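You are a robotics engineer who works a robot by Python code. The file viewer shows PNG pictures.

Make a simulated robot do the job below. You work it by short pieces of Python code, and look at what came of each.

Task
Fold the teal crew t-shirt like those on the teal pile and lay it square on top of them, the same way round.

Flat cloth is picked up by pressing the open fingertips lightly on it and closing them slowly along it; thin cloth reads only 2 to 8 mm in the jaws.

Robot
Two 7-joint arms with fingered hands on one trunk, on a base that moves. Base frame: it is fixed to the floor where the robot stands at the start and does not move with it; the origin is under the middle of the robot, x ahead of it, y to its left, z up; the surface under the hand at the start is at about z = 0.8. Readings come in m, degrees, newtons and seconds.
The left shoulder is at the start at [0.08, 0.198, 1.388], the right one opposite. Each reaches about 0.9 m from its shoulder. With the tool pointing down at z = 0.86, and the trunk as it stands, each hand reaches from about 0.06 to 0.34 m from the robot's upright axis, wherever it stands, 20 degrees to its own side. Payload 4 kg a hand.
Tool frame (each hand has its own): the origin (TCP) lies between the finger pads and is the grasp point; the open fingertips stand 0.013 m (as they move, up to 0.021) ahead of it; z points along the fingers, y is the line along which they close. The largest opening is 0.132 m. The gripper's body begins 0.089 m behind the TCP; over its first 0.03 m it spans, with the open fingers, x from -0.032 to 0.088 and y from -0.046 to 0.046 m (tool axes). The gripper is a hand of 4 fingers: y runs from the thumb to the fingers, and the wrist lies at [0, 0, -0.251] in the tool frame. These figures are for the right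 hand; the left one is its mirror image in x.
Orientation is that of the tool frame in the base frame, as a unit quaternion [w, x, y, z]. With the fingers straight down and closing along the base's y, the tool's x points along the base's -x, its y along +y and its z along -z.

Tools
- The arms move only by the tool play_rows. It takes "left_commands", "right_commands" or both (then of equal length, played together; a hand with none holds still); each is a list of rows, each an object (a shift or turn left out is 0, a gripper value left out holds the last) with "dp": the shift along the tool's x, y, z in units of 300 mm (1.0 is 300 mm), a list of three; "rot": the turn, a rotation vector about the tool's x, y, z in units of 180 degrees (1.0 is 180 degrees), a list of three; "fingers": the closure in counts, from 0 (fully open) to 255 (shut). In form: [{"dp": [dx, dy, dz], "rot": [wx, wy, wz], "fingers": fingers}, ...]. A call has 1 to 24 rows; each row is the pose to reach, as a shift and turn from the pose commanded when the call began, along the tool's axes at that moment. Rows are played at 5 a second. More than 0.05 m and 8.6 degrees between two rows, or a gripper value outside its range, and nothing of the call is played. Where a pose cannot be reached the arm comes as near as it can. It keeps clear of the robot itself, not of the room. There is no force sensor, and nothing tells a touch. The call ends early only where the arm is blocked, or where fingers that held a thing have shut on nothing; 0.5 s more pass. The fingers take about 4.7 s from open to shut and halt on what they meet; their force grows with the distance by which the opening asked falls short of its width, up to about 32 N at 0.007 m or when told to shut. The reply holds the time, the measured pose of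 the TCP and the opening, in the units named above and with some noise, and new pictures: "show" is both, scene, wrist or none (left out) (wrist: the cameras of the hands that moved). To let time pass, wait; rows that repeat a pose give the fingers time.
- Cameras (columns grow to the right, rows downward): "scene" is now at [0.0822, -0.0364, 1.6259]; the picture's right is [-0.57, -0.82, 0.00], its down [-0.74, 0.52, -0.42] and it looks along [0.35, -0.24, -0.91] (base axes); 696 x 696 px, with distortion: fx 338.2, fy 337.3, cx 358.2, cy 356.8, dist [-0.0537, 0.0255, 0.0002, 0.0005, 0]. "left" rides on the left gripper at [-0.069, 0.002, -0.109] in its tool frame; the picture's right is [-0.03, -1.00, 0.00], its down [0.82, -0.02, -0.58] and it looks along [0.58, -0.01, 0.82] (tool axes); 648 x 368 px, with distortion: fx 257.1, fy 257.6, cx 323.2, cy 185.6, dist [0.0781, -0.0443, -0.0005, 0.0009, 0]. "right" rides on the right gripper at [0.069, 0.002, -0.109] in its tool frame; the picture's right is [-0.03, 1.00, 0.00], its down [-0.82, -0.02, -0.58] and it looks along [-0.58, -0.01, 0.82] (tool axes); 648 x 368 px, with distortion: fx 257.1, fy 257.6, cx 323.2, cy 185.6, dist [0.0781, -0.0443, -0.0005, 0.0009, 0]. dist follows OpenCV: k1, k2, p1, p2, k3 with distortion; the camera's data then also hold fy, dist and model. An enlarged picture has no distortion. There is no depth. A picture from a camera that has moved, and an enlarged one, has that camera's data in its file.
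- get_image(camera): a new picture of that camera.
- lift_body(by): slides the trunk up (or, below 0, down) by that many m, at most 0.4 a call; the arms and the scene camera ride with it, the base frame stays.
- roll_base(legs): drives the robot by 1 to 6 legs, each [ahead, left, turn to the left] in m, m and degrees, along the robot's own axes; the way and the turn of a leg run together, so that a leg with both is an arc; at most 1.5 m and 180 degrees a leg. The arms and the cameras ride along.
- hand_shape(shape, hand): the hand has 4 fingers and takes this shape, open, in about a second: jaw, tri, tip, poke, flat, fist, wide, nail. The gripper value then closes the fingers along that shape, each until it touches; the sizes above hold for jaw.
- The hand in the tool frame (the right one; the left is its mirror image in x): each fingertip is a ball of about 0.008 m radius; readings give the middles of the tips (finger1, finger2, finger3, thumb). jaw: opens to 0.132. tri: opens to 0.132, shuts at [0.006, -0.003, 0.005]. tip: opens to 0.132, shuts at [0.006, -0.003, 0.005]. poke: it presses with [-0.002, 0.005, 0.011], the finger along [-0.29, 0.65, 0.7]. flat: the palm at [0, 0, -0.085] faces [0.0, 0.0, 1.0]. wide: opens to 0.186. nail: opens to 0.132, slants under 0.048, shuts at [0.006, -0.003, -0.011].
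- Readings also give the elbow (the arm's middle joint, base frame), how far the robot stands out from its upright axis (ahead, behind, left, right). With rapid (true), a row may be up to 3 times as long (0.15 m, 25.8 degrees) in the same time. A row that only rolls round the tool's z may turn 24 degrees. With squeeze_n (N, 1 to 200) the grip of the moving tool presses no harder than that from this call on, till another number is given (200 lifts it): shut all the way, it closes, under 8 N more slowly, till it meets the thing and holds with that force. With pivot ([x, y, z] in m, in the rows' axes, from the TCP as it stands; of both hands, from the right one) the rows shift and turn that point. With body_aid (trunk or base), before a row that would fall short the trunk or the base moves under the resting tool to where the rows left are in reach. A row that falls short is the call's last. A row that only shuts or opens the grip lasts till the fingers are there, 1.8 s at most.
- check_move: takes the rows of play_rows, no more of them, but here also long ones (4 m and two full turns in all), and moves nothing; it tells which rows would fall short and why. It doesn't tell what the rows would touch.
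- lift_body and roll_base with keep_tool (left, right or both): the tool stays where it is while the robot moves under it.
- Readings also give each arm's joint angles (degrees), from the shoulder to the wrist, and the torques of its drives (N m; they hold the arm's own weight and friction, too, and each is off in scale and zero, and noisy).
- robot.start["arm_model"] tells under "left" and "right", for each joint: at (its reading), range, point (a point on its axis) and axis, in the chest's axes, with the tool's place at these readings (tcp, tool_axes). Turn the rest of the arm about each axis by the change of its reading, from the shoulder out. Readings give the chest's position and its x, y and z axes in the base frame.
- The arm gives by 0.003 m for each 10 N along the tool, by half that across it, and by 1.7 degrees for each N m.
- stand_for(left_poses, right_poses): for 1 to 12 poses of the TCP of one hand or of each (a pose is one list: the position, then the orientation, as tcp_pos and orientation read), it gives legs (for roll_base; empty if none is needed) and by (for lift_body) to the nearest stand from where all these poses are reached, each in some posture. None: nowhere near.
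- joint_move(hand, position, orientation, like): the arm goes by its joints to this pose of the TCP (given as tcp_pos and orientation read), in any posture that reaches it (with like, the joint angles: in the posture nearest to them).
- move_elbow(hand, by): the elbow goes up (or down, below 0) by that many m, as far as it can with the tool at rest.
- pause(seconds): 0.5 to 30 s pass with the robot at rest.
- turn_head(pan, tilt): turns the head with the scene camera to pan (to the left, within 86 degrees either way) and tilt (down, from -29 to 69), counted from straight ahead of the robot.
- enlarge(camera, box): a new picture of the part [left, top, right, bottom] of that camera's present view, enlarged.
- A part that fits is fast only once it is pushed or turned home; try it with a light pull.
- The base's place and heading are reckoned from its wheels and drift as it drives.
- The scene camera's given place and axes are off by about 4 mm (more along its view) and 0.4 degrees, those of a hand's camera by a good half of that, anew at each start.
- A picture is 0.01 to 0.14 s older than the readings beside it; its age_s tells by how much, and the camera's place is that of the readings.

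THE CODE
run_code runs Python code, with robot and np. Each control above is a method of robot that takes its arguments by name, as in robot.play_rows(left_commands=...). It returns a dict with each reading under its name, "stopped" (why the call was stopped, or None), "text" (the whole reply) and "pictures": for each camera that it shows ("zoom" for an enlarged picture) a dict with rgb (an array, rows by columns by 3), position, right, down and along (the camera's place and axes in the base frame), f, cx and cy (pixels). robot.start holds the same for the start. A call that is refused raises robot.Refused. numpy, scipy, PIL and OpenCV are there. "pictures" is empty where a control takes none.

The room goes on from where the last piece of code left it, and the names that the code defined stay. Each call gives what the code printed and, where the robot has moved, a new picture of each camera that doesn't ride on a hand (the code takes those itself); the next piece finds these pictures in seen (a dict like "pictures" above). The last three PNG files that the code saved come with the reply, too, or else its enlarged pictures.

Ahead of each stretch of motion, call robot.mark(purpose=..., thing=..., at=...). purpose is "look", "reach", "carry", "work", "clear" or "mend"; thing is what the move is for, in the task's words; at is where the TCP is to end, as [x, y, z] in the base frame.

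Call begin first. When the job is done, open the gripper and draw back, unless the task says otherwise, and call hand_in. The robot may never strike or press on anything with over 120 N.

Request:
begin()

```text
The code runs in /workdir/runs/start0.
clock: 0.0
left_tcp_pos: [0.387, -0.0368, 0.9987]
left_orientation: [-0.001, 0.0, 1.0, 0.0]
left_gripper_width: 0.1319
left_shape: jaw
left_fingertips: [[-0.0175, 0.0737, 0.0048], [0.0184, 0.0741, 0.0052], [0.0181, -0.0736, 0.0042], [-0.0183, -0.0743, 0.0049]]
left_joint angles: [-37.3, -27.2, 85.9, 50.9, 125.0, 141.4, -107.6]
left_joint torques: [0.31, 5.63, 14.02, 8.85, 0.03, 0.05, 0.05]
left_elbow: [0.148, 0.146, 1.182]
right_tcp_pos: [0.3231, -0.3903, 0.9986]
right_orientation: [0.0, 0.0, 1.0, 0.001]
right_gripper_width: 0.1319
right_shape: jaw
right_fingertips: [[0.0183, 0.0745, 0.005], [-0.0181, 0.0737, 0.0045], [-0.0187, -0.0735, 0.0045], [0.0176, -0.0746, 0.0056]]
right_joint angles: [38.5, -39.9, 76.1, 80.7, 109.9, 159.5, -18.6]
right_joint torques: [0.64, 5.36, 16.61, 5.4, -0.01, -0.02, -0.07]
right_elbow: [0.096, -0.21, 1.145]
trunk travel left (down, up): [-0.798, 0.042]
robot x, y, heading: [0.0007, -0.0014, -0.2]
stands out: [0.48, 0.28, 0.32, 0.47]
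chest position: [0.0016, -0.0011, 1.388]
chest axes: [[1.0, 0.0, -0.0012], [0.0, 1.0, 0.0008], [0.0012, -0.0008, 1.0]]
head pan, tilt: [-34.8, 64.9]
at 0 s; pictures: scene
```

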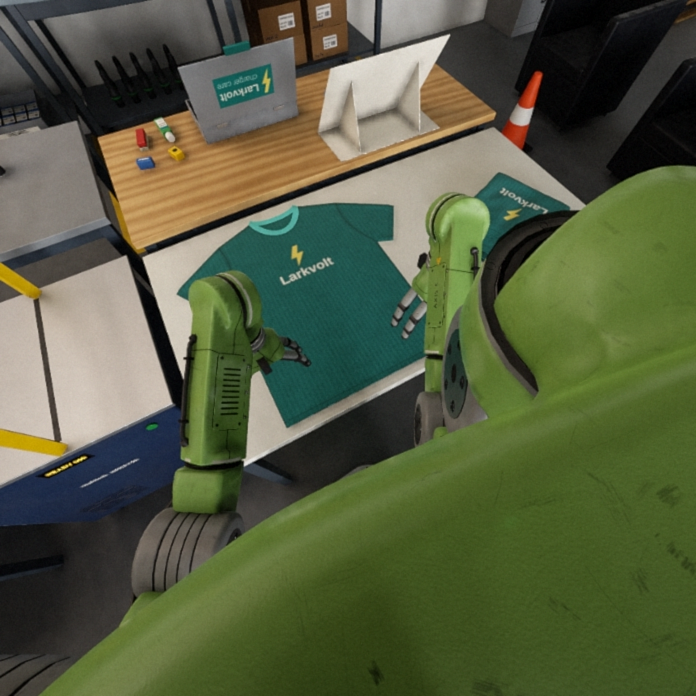

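```python
import numpy as np, cv2, json
from PIL import Image
print(robot.start.keys())
print(robot.start['text'])
print(json.dumps(robot.start['arm_model'], default=lambda o: np.array(o).tolist()))
def save(p,name,scale=1):
    im=Image.fromarray(np.array(p['rgb']).astype(np.uint8))
    if scale!=1: im=im.resize((int(im.width*scale),int(im.height*scale)),Image.LANCZOS)
    im.save(name)
P0={}
for c in ['scene','left','right']:
    r=robot.get_image(camera=c)
    P0[c]=r['pictures'][c]
    print(c,{k:v for k,v in P0[c].items() if k!='rgb'})
    save(P0[c],f'{c}0.png',2 if c!='scene' else 1.6)
```

```text
dict_keys(['stopped', 'text', 'clock', 'left_tcp_pos', 'left_orientation', 'left_gripper_width', 'left_shape', 'left_fingertips', 'left_joint angles', 'left_joint torques', 'left_elbow', 'right_tcp_pos', 'right_orientation', 'right_gripper_width', 'right_shape', 'right_fingertips', 'right_joint angles', 'right_joint torques', 'right_elbow', 'trunk travel left (down, up)', 'robot x, y, heading', 'stands out', 'chest position', 'chest axes', 'head pan, tilt', 'pictures', 'arm_model'])
clock: 0.0
left_tcp_pos: [0.387, -0.0368, 0.9987]
left_orientation: [-0.001, 0.0, 1.0, 0.0]
left_gripper_width: 0.1319
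left_shape: jaw
left_fingertips: [[-0.0175, 0.0737, 0.0048], [0.0184, 0.0741, 0.0052], [0.0181, -0.0736, 0.0042], [-0.0183, -0.0743, 0.0049]]
left_joint angles: [-37.3, -27.2, 85.9, 50.9, 125.0, 141.4, -107.6]
left_joint torques: [0.31, 5.63, 14.02, 8.85, 0.03, 0.05, 0.05]
left_elbow: [0.148, 0.146, 1.182]
right_tcp_pos: [0.3231, -0.3903, 0.9986]
right_orientation: [0.0, 0.0, 1.0, 0.001]
right_gripper_width: 0.1319
right_shape: jaw
right_fingertips: [[0.0183, 0.0745, 0.005], [-0.0181, 0.0737, 0.0045], [-0.0187, -0.0735, 0.0045], [0.0176, -0.0746, 0.0056]]
right_joint angles: [38.5, -39.9, 76.1, 80.7, 109.9, 159.5, -18.6]
right_joint torques: [0.64, 5.36, 16.61, 5.4, -0.01, -0.02, -0.07]
right_elbow: [0.096, -0.21, 1.145]
trunk travel left (down, up): [-0.798, 0.042]
robot x, y, heading: [0.0007, -0.0014, -0.2]
stands out: [0.48, 0.28, 0.32, 0.47]
chest position: [0.0016, -0.0011, 1.388]
chest axes: [[1.0, 0.0, -0.0012], [0.0, 1.0, 0.0008], [0.0012, -0.0008, 1.0]]
head pan, tilt: [-34.8, 64.9]
{"left": {"at": [-37.34, -27.24, 85.9, 50.95, 125.04, 141.37, -107.61], "range": [[-107.0, 107.0], [-66.0, 124.0], [-26.0, 95.0], [2.0, 147.0], [-164.0, 164.0], [-164.0, 164.0], [-172.0, 172.0]], "point": [[0.0783, 0.1988, 0.1001], [0.0784, 0.1987, 0.0001], [0.0175, 0.2452, -0.1494], [0.1465, 0.1468, -0.2057], [0.2292, 0.0836, -0.2067], [0.3845, -0.0349, -0.1368], [0.3846, -0.035, -0.2068]], "axis": [[-0.0012, 0.0008, 1.0], [-0.6066, -0.795, 0.0], [-0.6066, -0.795, 0.0], [-0.6066, -0.795, 0.0], [-0.7485, 0.5711, -0.3369], [-0.2627, 0.8258, 0.499], [-0.0009, 0.0011, 1.0]], "slides": [false, false, false, false, false, false, false], "tcp": [0.3847, -0.0352, -0.3882], "tool_axes": [[-1.0, -0.0003, -0.0009], [-0.0003, 1.0, -0.0011], [0.0009, -0.0011, -1.0]]}, "right": {"at": [38.49, -39.89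, 76.05, 80.73, 109.9, 159.55, -18.6], "range": [[-107.0, 107.0], [-66.0, 124.0], [-26.0, 95.0], [2.0, 147.0], [-164.0, 164.0], [-164.0, 164.0], [-172.0, 172.0]], "point": [[0.0783, -0.1963, 0.1004], [0.0784, -0.1964, 0.0004], [-0.0058, -0.1295, -0.1286], [0.0947, -0.2093, -0.2428], [0.1756, -0.2736, -0.2306], [0.3203, -0.3887, -0.1365], [0.3205, -0.3887, -0.2065]], "axis": [[0.0012, -0.0008, -1.0], [-0.6223, -0.7828, -0.0001], [-0.6223, -0.7828, -0.0001], [-0.6223, -0.7828, -0.0001], [0.6976, -0.5547, 0.4535], [0.8214, -0.2765, -0.4989], [0.0016, 0.0001, -1.0]], "slides": [false, false, false, false, false, false, false], "tcp": [0.3208, -0.3887, -0.3879], "tool_axes": [[-1.0, 0.0004, -0.0016], [0.0003, 1.0, 0.0001], [0.0016, 0.0001, -1.0]]}}
scene {'position': array([ 0.0822, -0.0364,  1.6259]), 'right': array([-0.5708, -0.8211,  0.    ]), 'down': array([-0.744 ,  0.5172, -0.423 ]), 'along': array([ 0.3474, -0.2414, -0.9061]), 'f': 338.2, 'cx': 358.2, 'cy': 356.8, 'fy': 337.3, 'dist': array([-0.0537,  0.0255,  0.0002,  0.0005,  0.    ]), 'model': 'radial', 'age_s': 0.026}
left {'position': array([ 0.4571, -0.0347,  1.1075]), 'right': array([ 0.0253, -0.9997, -0.0011]), 'down': array([-0.815 , -0.0212,  0.5791]), 'along': array([-0.5789, -0.0139, -0.8153]), 'f': 257.1, 'cx': 323.2, 'cy': 185.6, 'fy': 257.6, 'dist': array([ 0.0781, -0.0443, -0.0005,  0.0009,  0.    ]), 'model': 'radial', 'age_s': 0.037}
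right {'position': array([ 0.2552, -0.3893,  1.1075]), 'right': array([0.0259, 0.9997, 0.0022]), 'down': array([ 0.8165, -0.0224,  0.5769]), 'along': array([ 0.5768, -0.0132, -0.8167]), 'f': 257.1, 'cx': 323.2, 'cy': 185.6, 'fy': 257.6, 'dist': array([ 0.0781, -0.0443, -0.0005,  0.0009,  0.    ]), 'model': 'radial', 'age_s': 0.03}
at 0 s; pictures: scene0.png, left0.png, right0.png
```

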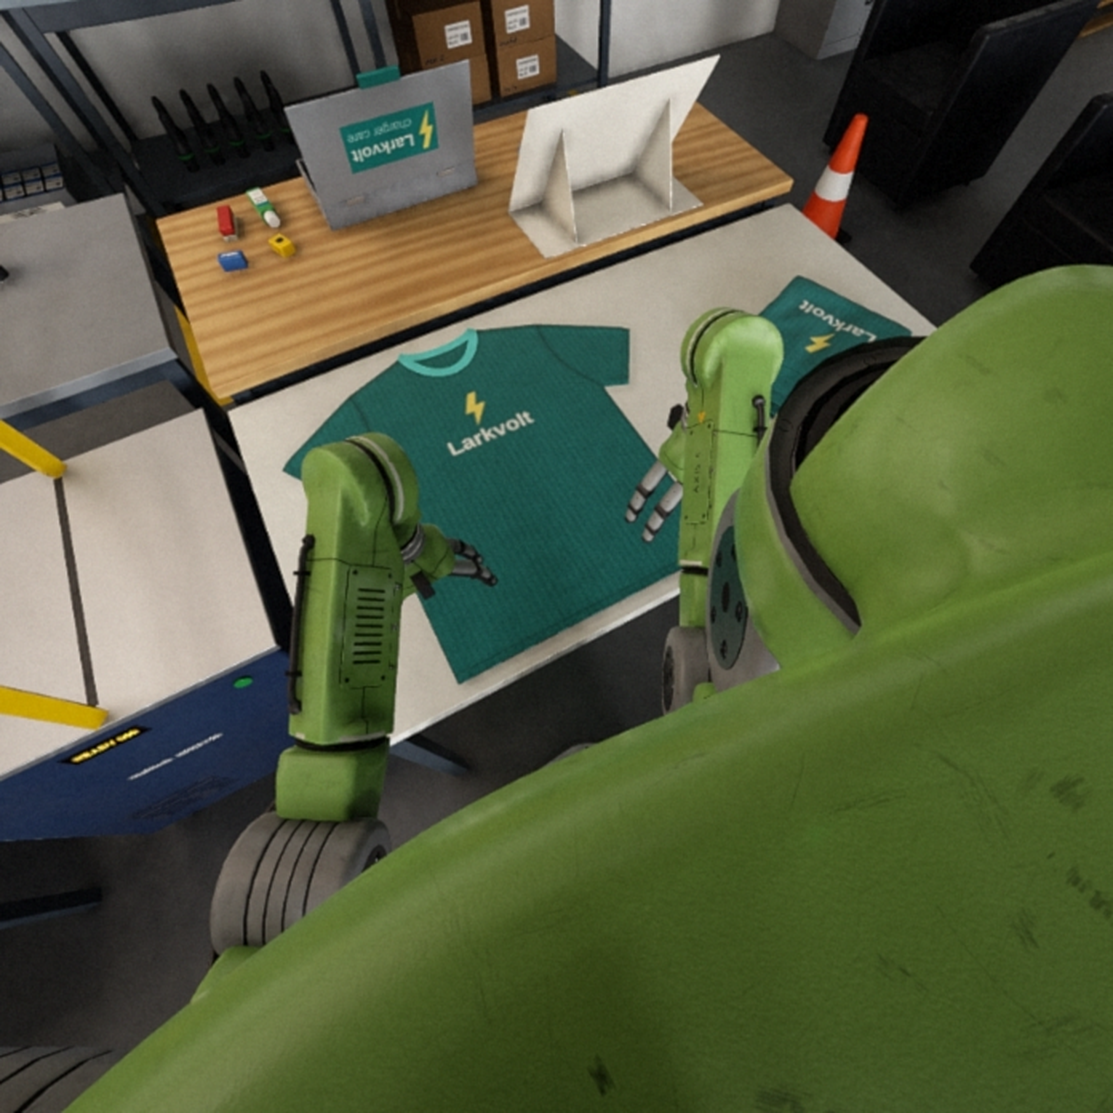

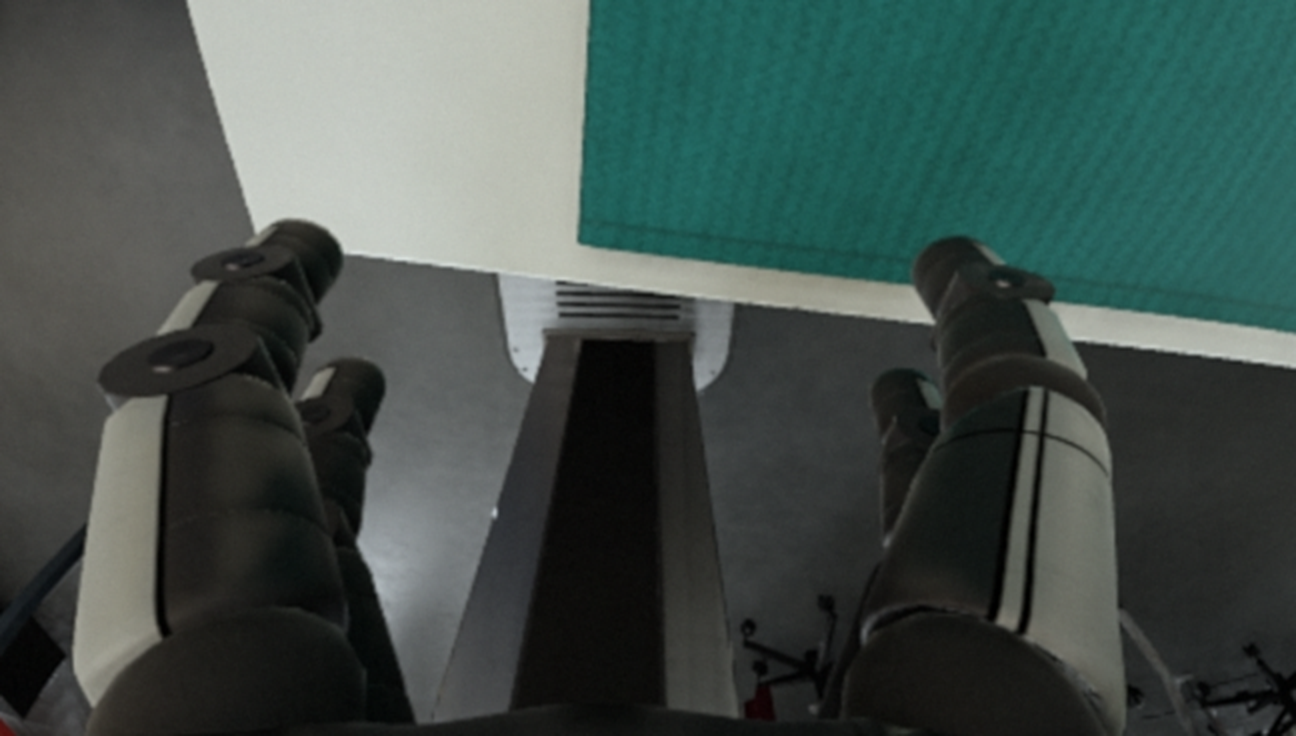

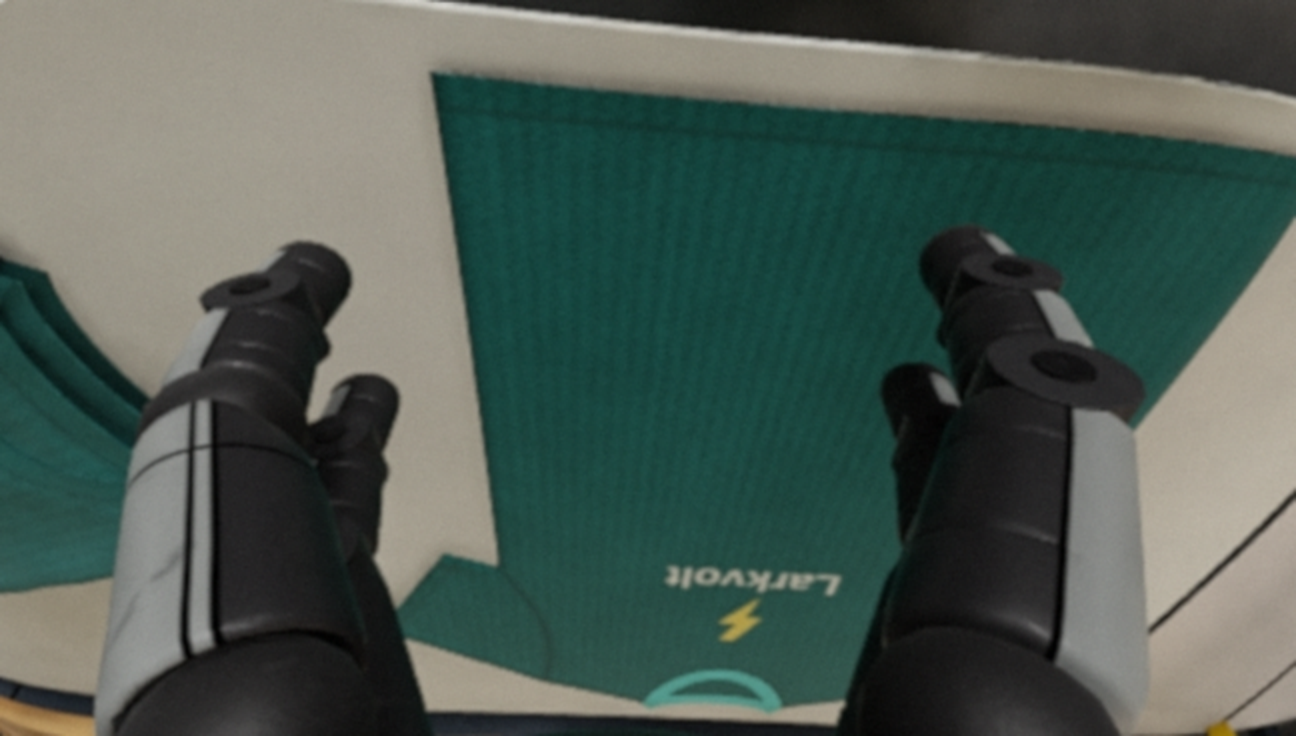

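```python
def proj(p,X):
    X=np.asarray(X,float); sh=X.shape[:-1]
    d=X.reshape(-1,3)-np.array(p['position'])
    z=d@np.array(p['along']); x=d@np.array(p['right'])/z; y=d@np.array(p['down'])/z
    k=p.get('dist'); 
    r2=x*x+y*y
    if k is not None:
        k1,k2,p1,p2,k3=k
        f=1+k1*r2+k2*r2**2+k3*r2**3
        xd=x*f+2*p1*x*y+p2*(r2+2*x*x); yd=y*f+p1*(r2+2*y*y)+2*p2*x*y
    else: xd,yd=x,y
    u=p['f']*xd+p['cx']; v=p.get('fy',p['f'])*yd+p['cy']
    bad=(z<=0.01)|(r2>(2.6 if k is None or k[0]<0 else 2.1))
    u[bad]=-1e4; v[bad]=-1e4
    return np.stack([u,v],-1).reshape(sh+(2,))
def ray(p,uv):
    uv=np.array(uv,float).reshape(-1,1,2)
    K=np.array([[p['f'],0,p['cx']],[0,p.get('fy',p['f']),p['cy']],[0,0,1]])
    k=p.get('dist')
    n=cv2.undistortPointsIter(uv,K,np.array(k if k is not None else np.zeros(5),float),None,None,(cv2.TERM_CRITERIA_COUNT|cv2.TERM_CRITERIA_EPS,100,1e-9)).reshape(-1,2)
    return n[:,:1]*np.array(p['right'])+n[:,1:]*np.array(p['down'])+np.array(p['along'])
def onz(p,uv,z=0.8):
    d=ray(p,uv); o=np.array(p['position'])
    return o+d*((z-o[2])/d[:,2])[:,None]
from PIL import ImageDraw
def top(p,name=None,xr=(0.1,0.95),yr=(-1.15,0.3),z=0.8,res=0.00125,grid=0.1,pts=None,lines=None):
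    xs=np.arange(xr[1],xr[0],-res); ys=np.arange(yr[1],yr[0],-res)
    Y,X=np.meshgrid(ys,xs)
    uv=proj(p,np.stack([X,Y,np.full_like(X,z)],-1)).astype(np.float32)
    im=cv2.remap(np.array(p['rgb']).astype(np.uint8),uv[...,0],uv[...,1],cv2.INTER_CUBIC)
    raw=im.copy()
    I=Image.fromarray(im); D=ImageDraw.Draw(I,'RGBA')
    if grid:
        for x in np.arange(np.ceil(xr[0]/grid)*grid,xr[1],grid):
            r=(xr[1]-x)/res; D.line([(0,r),(I.width,r)],fill=(255,255,0,70)); D.text((2,r),f'{x:.2f}',fill=(255,60,60,255))
        for y in np.arange(np.ceil(yr[0]/grid)*grid,yr[1],grid):
            c=(yr[1]-y)/res; D.line([(c,0),(c,I.height)],fill=(255,255,0,70)); D.text((c,2),f'{y:.2f}',fill=(255,60,60,255))
    for q in (pts if pts is not None else []):
        c=(yr[1]-q[1])/res; r=(xr[1]-q[0])/res; D.ellipse([c-3,r-3,c+3,r+3],outline=(255,0,0,255))
    for L in (lines if lines is not None else []):
        D.line([((yr[1]-q[1])/res,(xr[1]-q[0])/res) for q in L],fill=(255,0,255,220))
    if name: I.save(name)
    return raw
top(P0['scene'],'t_scene.png'); top(P0['right'],'t_right.png')
r=robot.enlarge(camera='scene',box=[460,150,600,290]); Z0=r['pictures']['zoom']; save(Z0,'zoom_pile.png')
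```

```text
at 0 s; pictures: t_scene.png, t_right.png, zoom_pile.png
```

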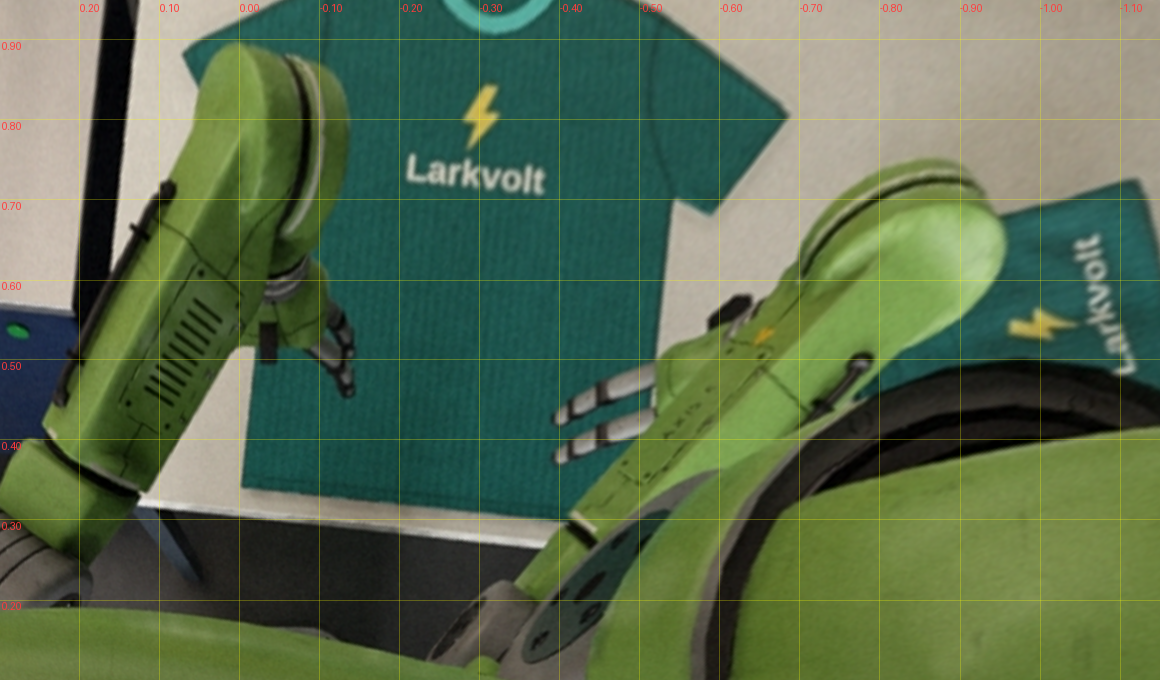

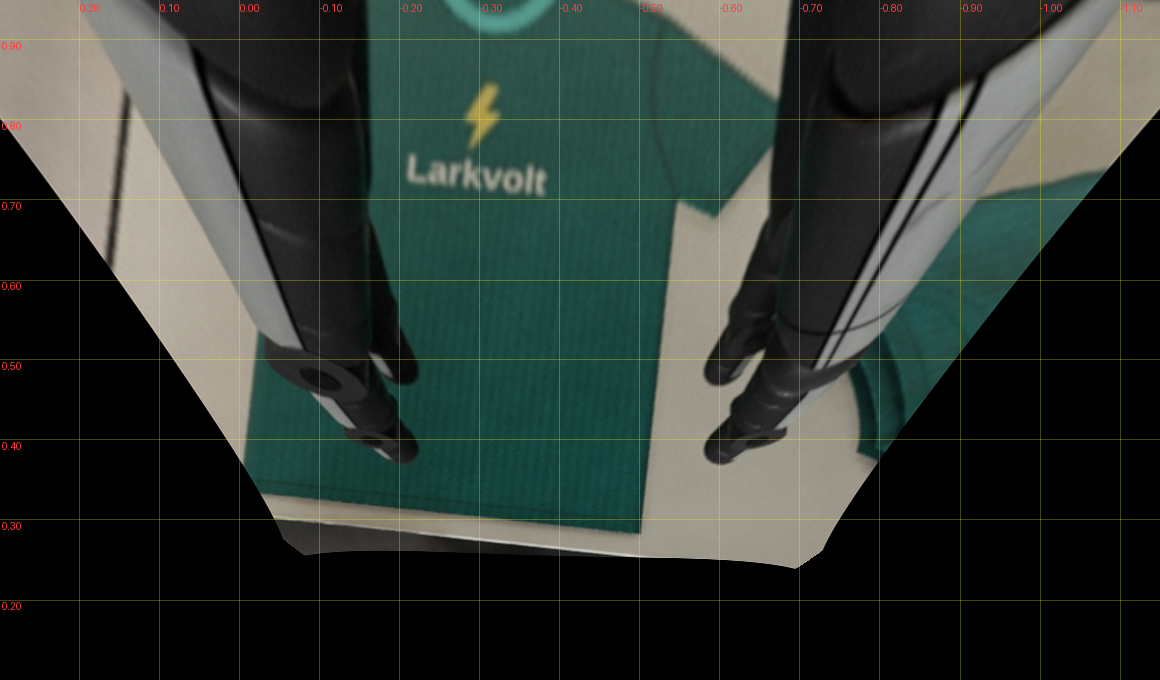

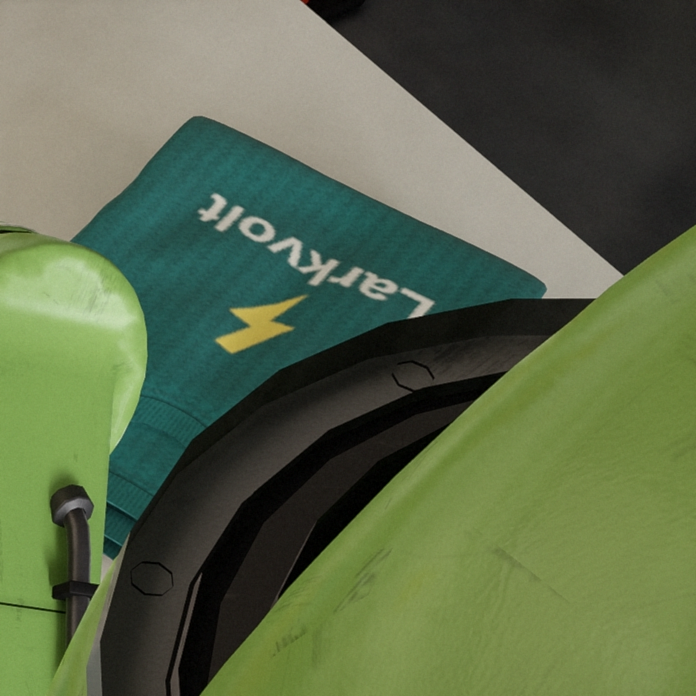

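```python
r=robot.enlarge(camera='scene',box=[220,180,410,370]); Z1=r['pictures']['zoom']; save(Z1,'zoom_shirt.png',1.4)
r=robot.enlarge(camera='right',box=[0,110,110,320]); Z2=r['pictures']['zoom']; save(Z2,'zoom_pile_r.png',1.4)
top(P0['scene'],'t_scene.png',xr=(0.1,1.5),yr=(-1.5,0.4),res=0.0016)
```

```text
at 0 s; pictures: zoom_shirt.png, zoom_pile_r.png, t_scene.png
```

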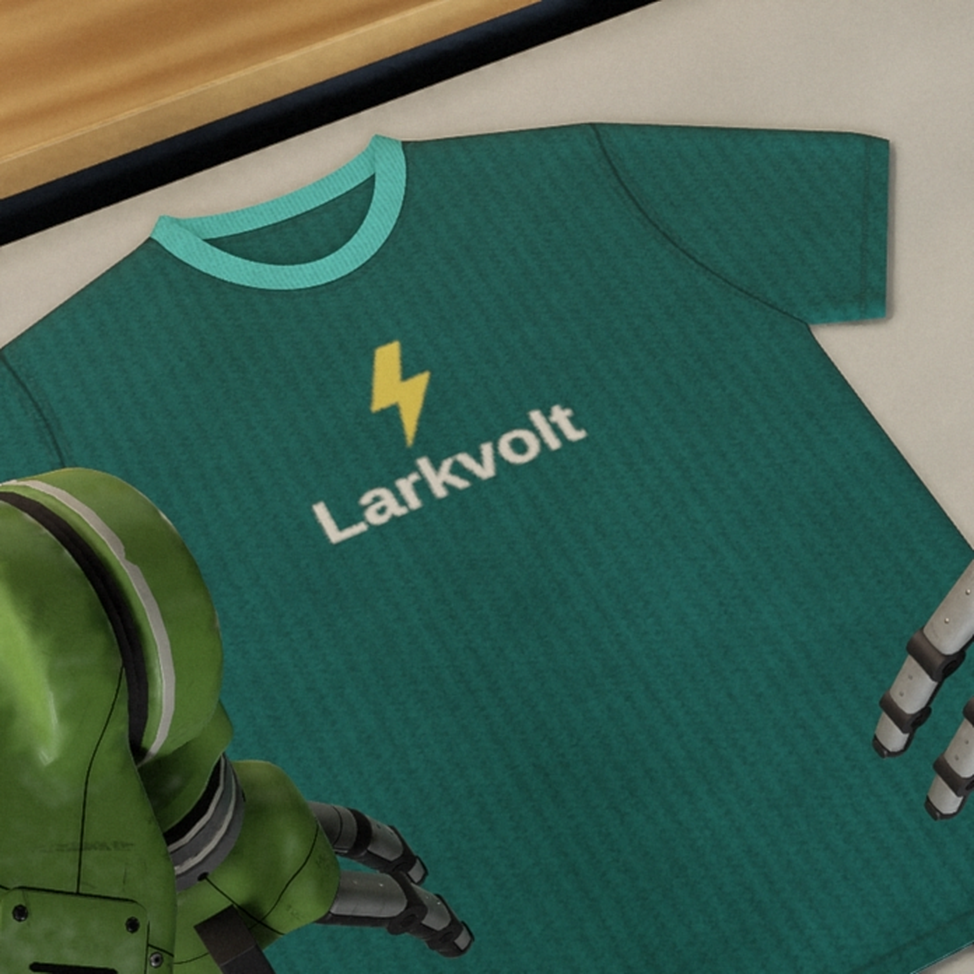

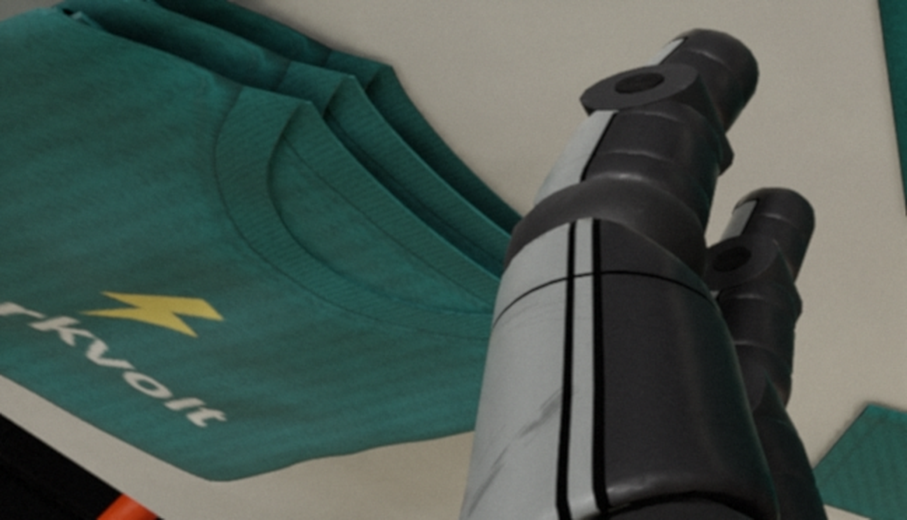

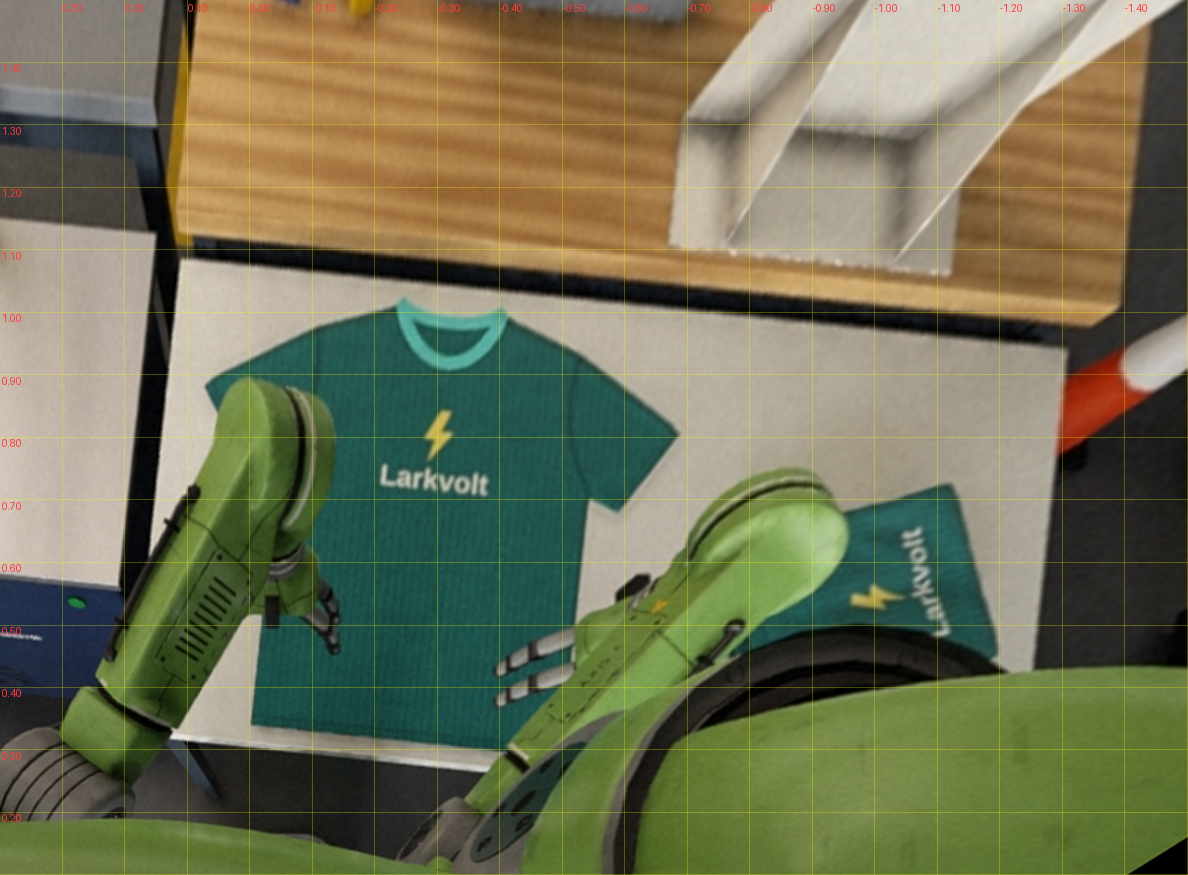

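```python
r=robot.enlarge(camera='right',box=[190,10,300,75]); save(r['pictures']['zoom'],'z1.png',1.4)
r=robot.enlarge(camera='right',box=[190,260,420,368]); save(r['pictures']['zoom'],'z2.png',1.6)
r=robot.enlarge(camera='left',box=[200,90,420,368]); save(r['pictures']['zoom'],'z3.png',1.4)
```

```text
at 0 s; pictures: z1.png, z2.png, z3.png
```

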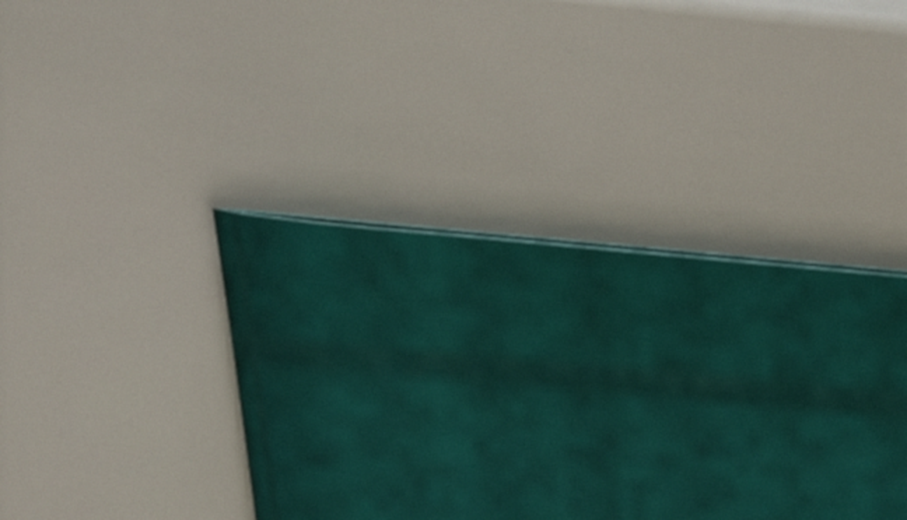

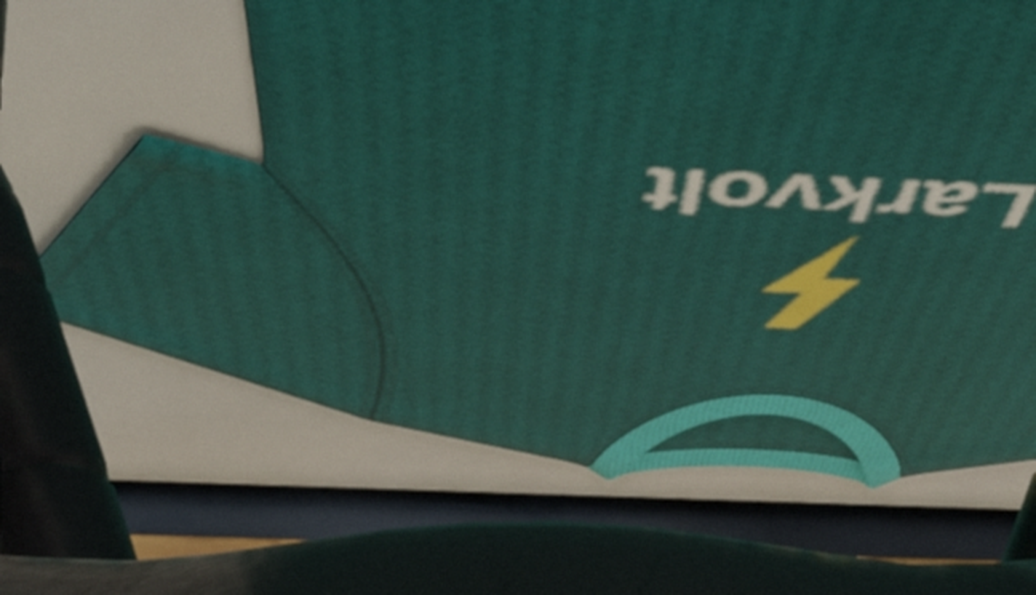

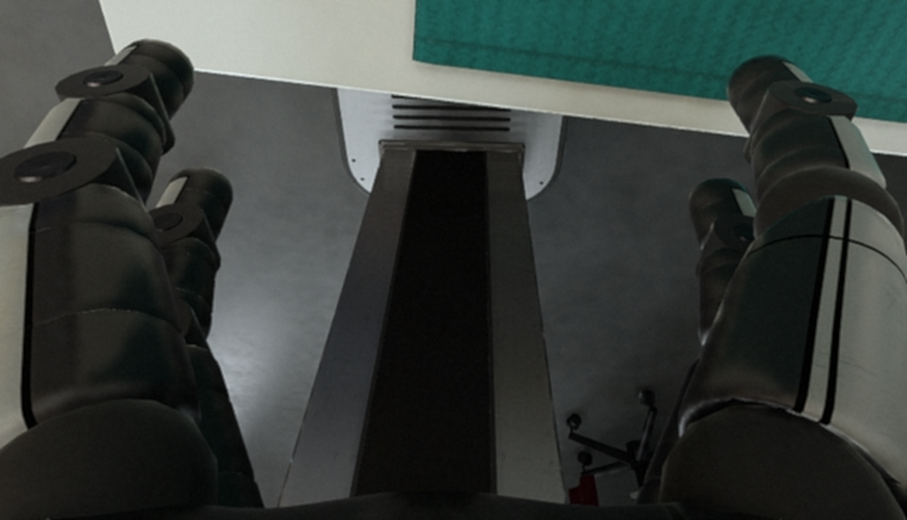

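```python
from scipy.spatial.transform import Rotation as Rot
from scipy.optimize import least_squares
AM=robot.start['arm_model']
def rod(a,t):
    K=np.array([[0,-a[2],a[1]],[a[2],0,-a[0]],[-a[1],a[0],0]])
    return np.eye(3)+np.sin(t)*K+(1-np.cos(t))*K@K
MOD={}
for h in ['left','right']:
    m=AM[h]; ax=np.array(m['axis']); ax/=np.linalg.norm(ax,axis=1)[:,None]
    MOD[h]=dict(at=np.array(m['at']),rng=np.array(m['range']),pt=np.array(m['point']),ax=ax,tcp=np.array(m['tcp']),R=Rot.from_matrix(np.array(m['tool_axes']).T).as_matrix())
def fk(h,q,full=False):
    m=MOD[h]; R=np.eye(3); t=np.zeros(3); P=[];A=[]
    for i in range(7):
        P.append(R@m['pt'][i]+t); A.append(R@m['ax'][i])
        Ri=rod(m['ax'][i],np.radians(q[i]-m['at'][i])); ti=m['pt'][i]-Ri@m['pt'][i]
        t=R@ti+t; R=R@Ri
    p=R@m['tcp']+t; Rt=R@m['R']
    return (p,Rt,np.array(P),np.array(A)) if full else (p,Rt)
def ik(h,p,R,q0,iters=60,margin=2):
    m=MOD[h]; q=np.array(q0,float); lo=m['rng'][:,0]+margin; hi=m['rng'][:,1]-margin
    q=np.clip(q,lo,hi)
    for it in range(iters):
        pp,RR,P,A=fk(h,q,True)
        e=np.r_[p-pp,0.3*Rot.from_matrix(R@RR.T).as_rotvec()]
        n=np.linalg.norm(e)
        if n<2e-4: break
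        J=np.vstack([np.cross(A,pp-P).T,0.3*A.T])
        free=np.ones(7,bool)
        for _ in range(4):
            Jf=J*free
            dq=Jf.T@np.linalg.solve(Jf@Jf.T+(1e-4+0.05*n*n)*np.eye(6),e)
            bad=free&(((q<=lo+1e-6)&(dq<0))|((q>=hi-1e-6)&(dq>0)))
            if not bad.any(): break
            free&=~bad
        dq=np.degrees(dq); s=np.abs(dq).max()
        if s>20: dq*=20/s
        q=np.clip(q+dq,lo,hi)
    return q,n
for h in ['left','right']:
    p,R,P,A=fk(h,np.zeros(7),True); print(h,p.round(3)); print(P.round(3)); print(A.round(2)); print(R.round(2))
def toolR(yaw,tilt=0,tdir=None):
    # fingers down, closing along heading (yaw+90); then tool z tilted by 'tilt' toward heading tdir
    R=Rot.from_euler('z',yaw,degrees=True).as_matrix()@np.diag([-1.,1,-1])
    if tilt:
        td=np.radians(yaw if tdir is None else tdir); d=np.array([np.cos(td),np.sin(td),0])
        a=np.cross([0,0,-1.],d); R=rod(a,np.radians(tilt))@R
    return R
for zs in [1.43,1.39,1.3,1.25,1.2,1.15,1.1,1.0]:
    out=[]
    for tilt in [0,20,30,45,60]:
        ok=[]; q=MOD['right']['at'].copy()
        for x in np.arange(0.2,1.0,0.02):
            q2,n=ik('right',np.array([x,-0.2,0.81-zs]),toolR(0,tilt),q)
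            if n<1e-3: ok.append(x); q=q2
        out.append((tilt,round(min(ok),2),round(max(ok),2)) if ok else None)
    print(zs,out)
```

```text
left [ 0.08   0.198 -0.892]
[[ 0.078  0.199  0.1  ]
 [ 0.078  0.199  0.   ]
 [ 0.079  0.199 -0.168]
 [ 0.115  0.198 -0.336]
 [ 0.079  0.198 -0.433]
 [ 0.079  0.198 -0.641]
 [ 0.079  0.198 -0.711]]
[[-0.    0.    1.  ]
 [-0.   -1.    0.  ]
 [-0.   -1.    0.  ]
 [-0.   -1.    0.  ]
 [-0.    0.    1.  ]
 [-0.   -0.87  0.5 ]
 [-0.    0.    1.  ]]
[[ 0.  1.  0.]
 [ 1. -0. -0.]
 [-0.  0. -1.]]
right [ 0.079 -0.197 -0.892]
[[ 0.078 -0.196  0.1  ]
 [ 0.078 -0.196  0.   ]
 [ 0.079 -0.197 -0.168]
 [ 0.115 -0.197 -0.335]
 [ 0.079 -0.197 -0.433]
 [ 0.079 -0.197 -0.641]
 [ 0.079 -0.197 -0.711]]
[[ 0.   -0.   -1.  ]
 [ 0.   -1.    0.  ]
 [ 0.   -1.    0.  ]
 [ 0.   -1.    0.  ]
 [ 0.   -0.   -1.  ]
 [ 0.   -0.87 -0.5 ]
 [ 0.   -0.   -1.  ]]
[[-0.  1.  0.]
 [ 1.  0. -0.]
 [-0.  0. -1.]]
1.43 [(0, np.float64(0.2), np.float64(0.6)), (20, np.float64(0.28), np.float64(0.64)), (30, np.float64(0.2), np.float64(0.2)), (45, np.float64(0.2), np.float64(0.72)), (60, np.float64(0.32), np.float64(0.68))]
1.39 [(0, np.float64(0.2), np.float64(0.62)), (20, np.float64(0.24), np.float64(0.68)), (30, np.float64(0.2), np.float64(0.64)), (45, np.float64(0.2), np.float64(0.24)), None]
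1.3 [(0, np.float64(0.2), np.float64(0.68)), (20, np.float64(0.2), np.float64(0.74)), (30, np.float64(0.28), np.float64(0.76)), (45, np.float64(0.22), np.float64(0.58)), (60, np.float64(0.28), np.float64(0.28))]
1.25 [(0, np.float64(0.2), np.float64(0.68)), (20, np.float64(0.24), np.float64(0.76)), (30, np.float64(0.26), np.float64(0.8)), (45, np.float64(0.4), np.float64(0.74)), (60, np.float64(0.28), np.float64(0.28))]
1.2 [(0, np.float64(0.2), np.float64(0.7)), (20, np.float64(0.26), np.float64(0.78)), (30, np.float64(0.28), np.float64(0.82)), (45, np.float64(0.36), np.float64(0.8)), None]
1.15 [(0, np.float64(0.42), np.float64(0.72)), (20, np.float64(0.26), np.float64(0.8)), (30, np.float64(0.3), np.float64(0.84)), (45, np.float64(0.34), np.float64(0.84)), (60, np.float64(0.5), np.float64(0.7))]
1.1 [(0, np.float64(0.52), np.float64(0.72)), (20, np.float64(0.26), np.float64(0.8)), (30, np.float64(0.32), np.float64(0.84)), (45, np.float64(0.36), np.float64(0.86)), (60, np.float64(0.42), np.float64(0.78))]
1.0 [(0, np.float64(0.6), np.float64(0.72)), (20, np.float64(0.54), np.float64(0.8)), (30, np.float64(0.36), np.float64(0.84)), (45, np.float64(0.36), np.float64(0.9)), (60, np.float64(0.4), np.float64(0.88))]
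at 0 s; pictures: none, as the robot has not moved
```

```python
def tri(obs):
    A=np.zeros((3,3)); b=np.zeros(3); L=[]
    for p,uv in obs:
        d=ray(p,uv)[0]; d/=np.linalg.norm(d); o=np.array(p['position']); M=np.eye(3)-np.outer(d,d); A+=M; b+=M@o; L.append((M,o))
    X=np.linalg.solve(A,b); return X.round(4),[round(float(np.linalg.norm(M@(X-o))),4) for M,o in L]
def zoom(cam,box,name=None,s=1):
    p=robot.enlarge(camera=cam,box=box)['pictures']['zoom']
    if name: save(p,name,s)
    return p
print({k:v for k,v in Z0.items() if k!='rgb'})
Za=zoom('right',[190,10,300,75]); Zb=zoom('right',[190,260,420,368]); Zc=zoom('left',[200,90,420,368])
print(Za['rgb'].shape,Zb['rgb'].shape,Zc['rgb'].shape,Z2['rgb'].shape)
# bolt tip, sleeve corner
print('bolt tip',tri([(Z1,(410/1.4,447/1.4)),(Zb,(857/1.6,236/1.6))]))
print('sleeve bottom',tri([(Z1,(886/1.4,317/1.4)),(Zb,(146/1.6,132/1.6))]))
print('armpit',tri([(Z1,(808/1.4,324/1.4)),(Zb,(263/1.6,162/1.6))]))
print('hem left',tri([(P0['scene'],(459/1.6,683/1.6)),(Zc,(413/1.4,60/1.4))]))
print('hem right',onz(Za,(214/1.4,208/1.4)))
print('pile bolt tip',tri([(Z0,(307,295)),(Z2,(82/1.4,313/1.4))]))
print('pile bolt top',tri([(Z0,(229,354)),(Z2,(222/1.4,319/1.4))]), tri([(Z0,(215,338)),(Z2,(222/1.4,319/1.4))]))
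print('pile far corner',tri([(Z0,(198,115)),(Z2,(215/1.4,482/1.4))]))
Zs=zoom('scene',[130,160,450,480],'z1.png',1.5)
Zl=zoom('scene',[200,400,400,560],'z2.png',1.3)
Zp=zoom('right',[0,100,130,330])
top(Zp,'z3.png',xr=(0.2,0.85),yr=(-1.25,-0.65),z=0.835,res=0.0007,grid=0.05);
```

```text
{'position': array([ 0.0822, -0.0364,  1.6259]), 'right': array([-0.5708, -0.8211,  0.    ]), 'down': array([-0.744 ,  0.5172, -0.423 ]), 'along': array([ 0.3474, -0.2414, -0.9061]), 'f': 1611.6, 'cx': -488.3, 'cy': 1016.6, 'age_s': 0.026}
(372, 648, 3) (372, 648, 3) (372, 648, 3) (372, 648, 3)
bolt tip (array([ 0.7597, -0.2836,  0.8023]), [0.0008, 0.0008])
sleeve bottom (array([ 0.6789, -0.5904,  0.7987]), [0.0012, 0.0012])
armpit (array([ 0.704 , -0.5463,  0.797 ]), [0.0008, 0.0008])
hem left (array([3.389e-01, 1.000e-04, 8.122e-01]), [0.0033, 0.0033])
hem right [[ 0.28320298 -0.49949658  0.8       ]]
pile bolt tip (array([ 0.5102, -0.9834,  0.8535]), [0.0019, 0.0019])
pile bolt top (array([ 0.4999, -0.8855,  0.8656]), [0.0036, 0.0036]) (array([ 0.5151, -0.902 ,  0.8561]), [0.0026, 0.0026])
pile far corner (array([ 0.6804, -1.0505,  0.8554]), [0.0012, 0.0012])
at 0 s; pictures: z1.png, z2.png, z3.png
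```

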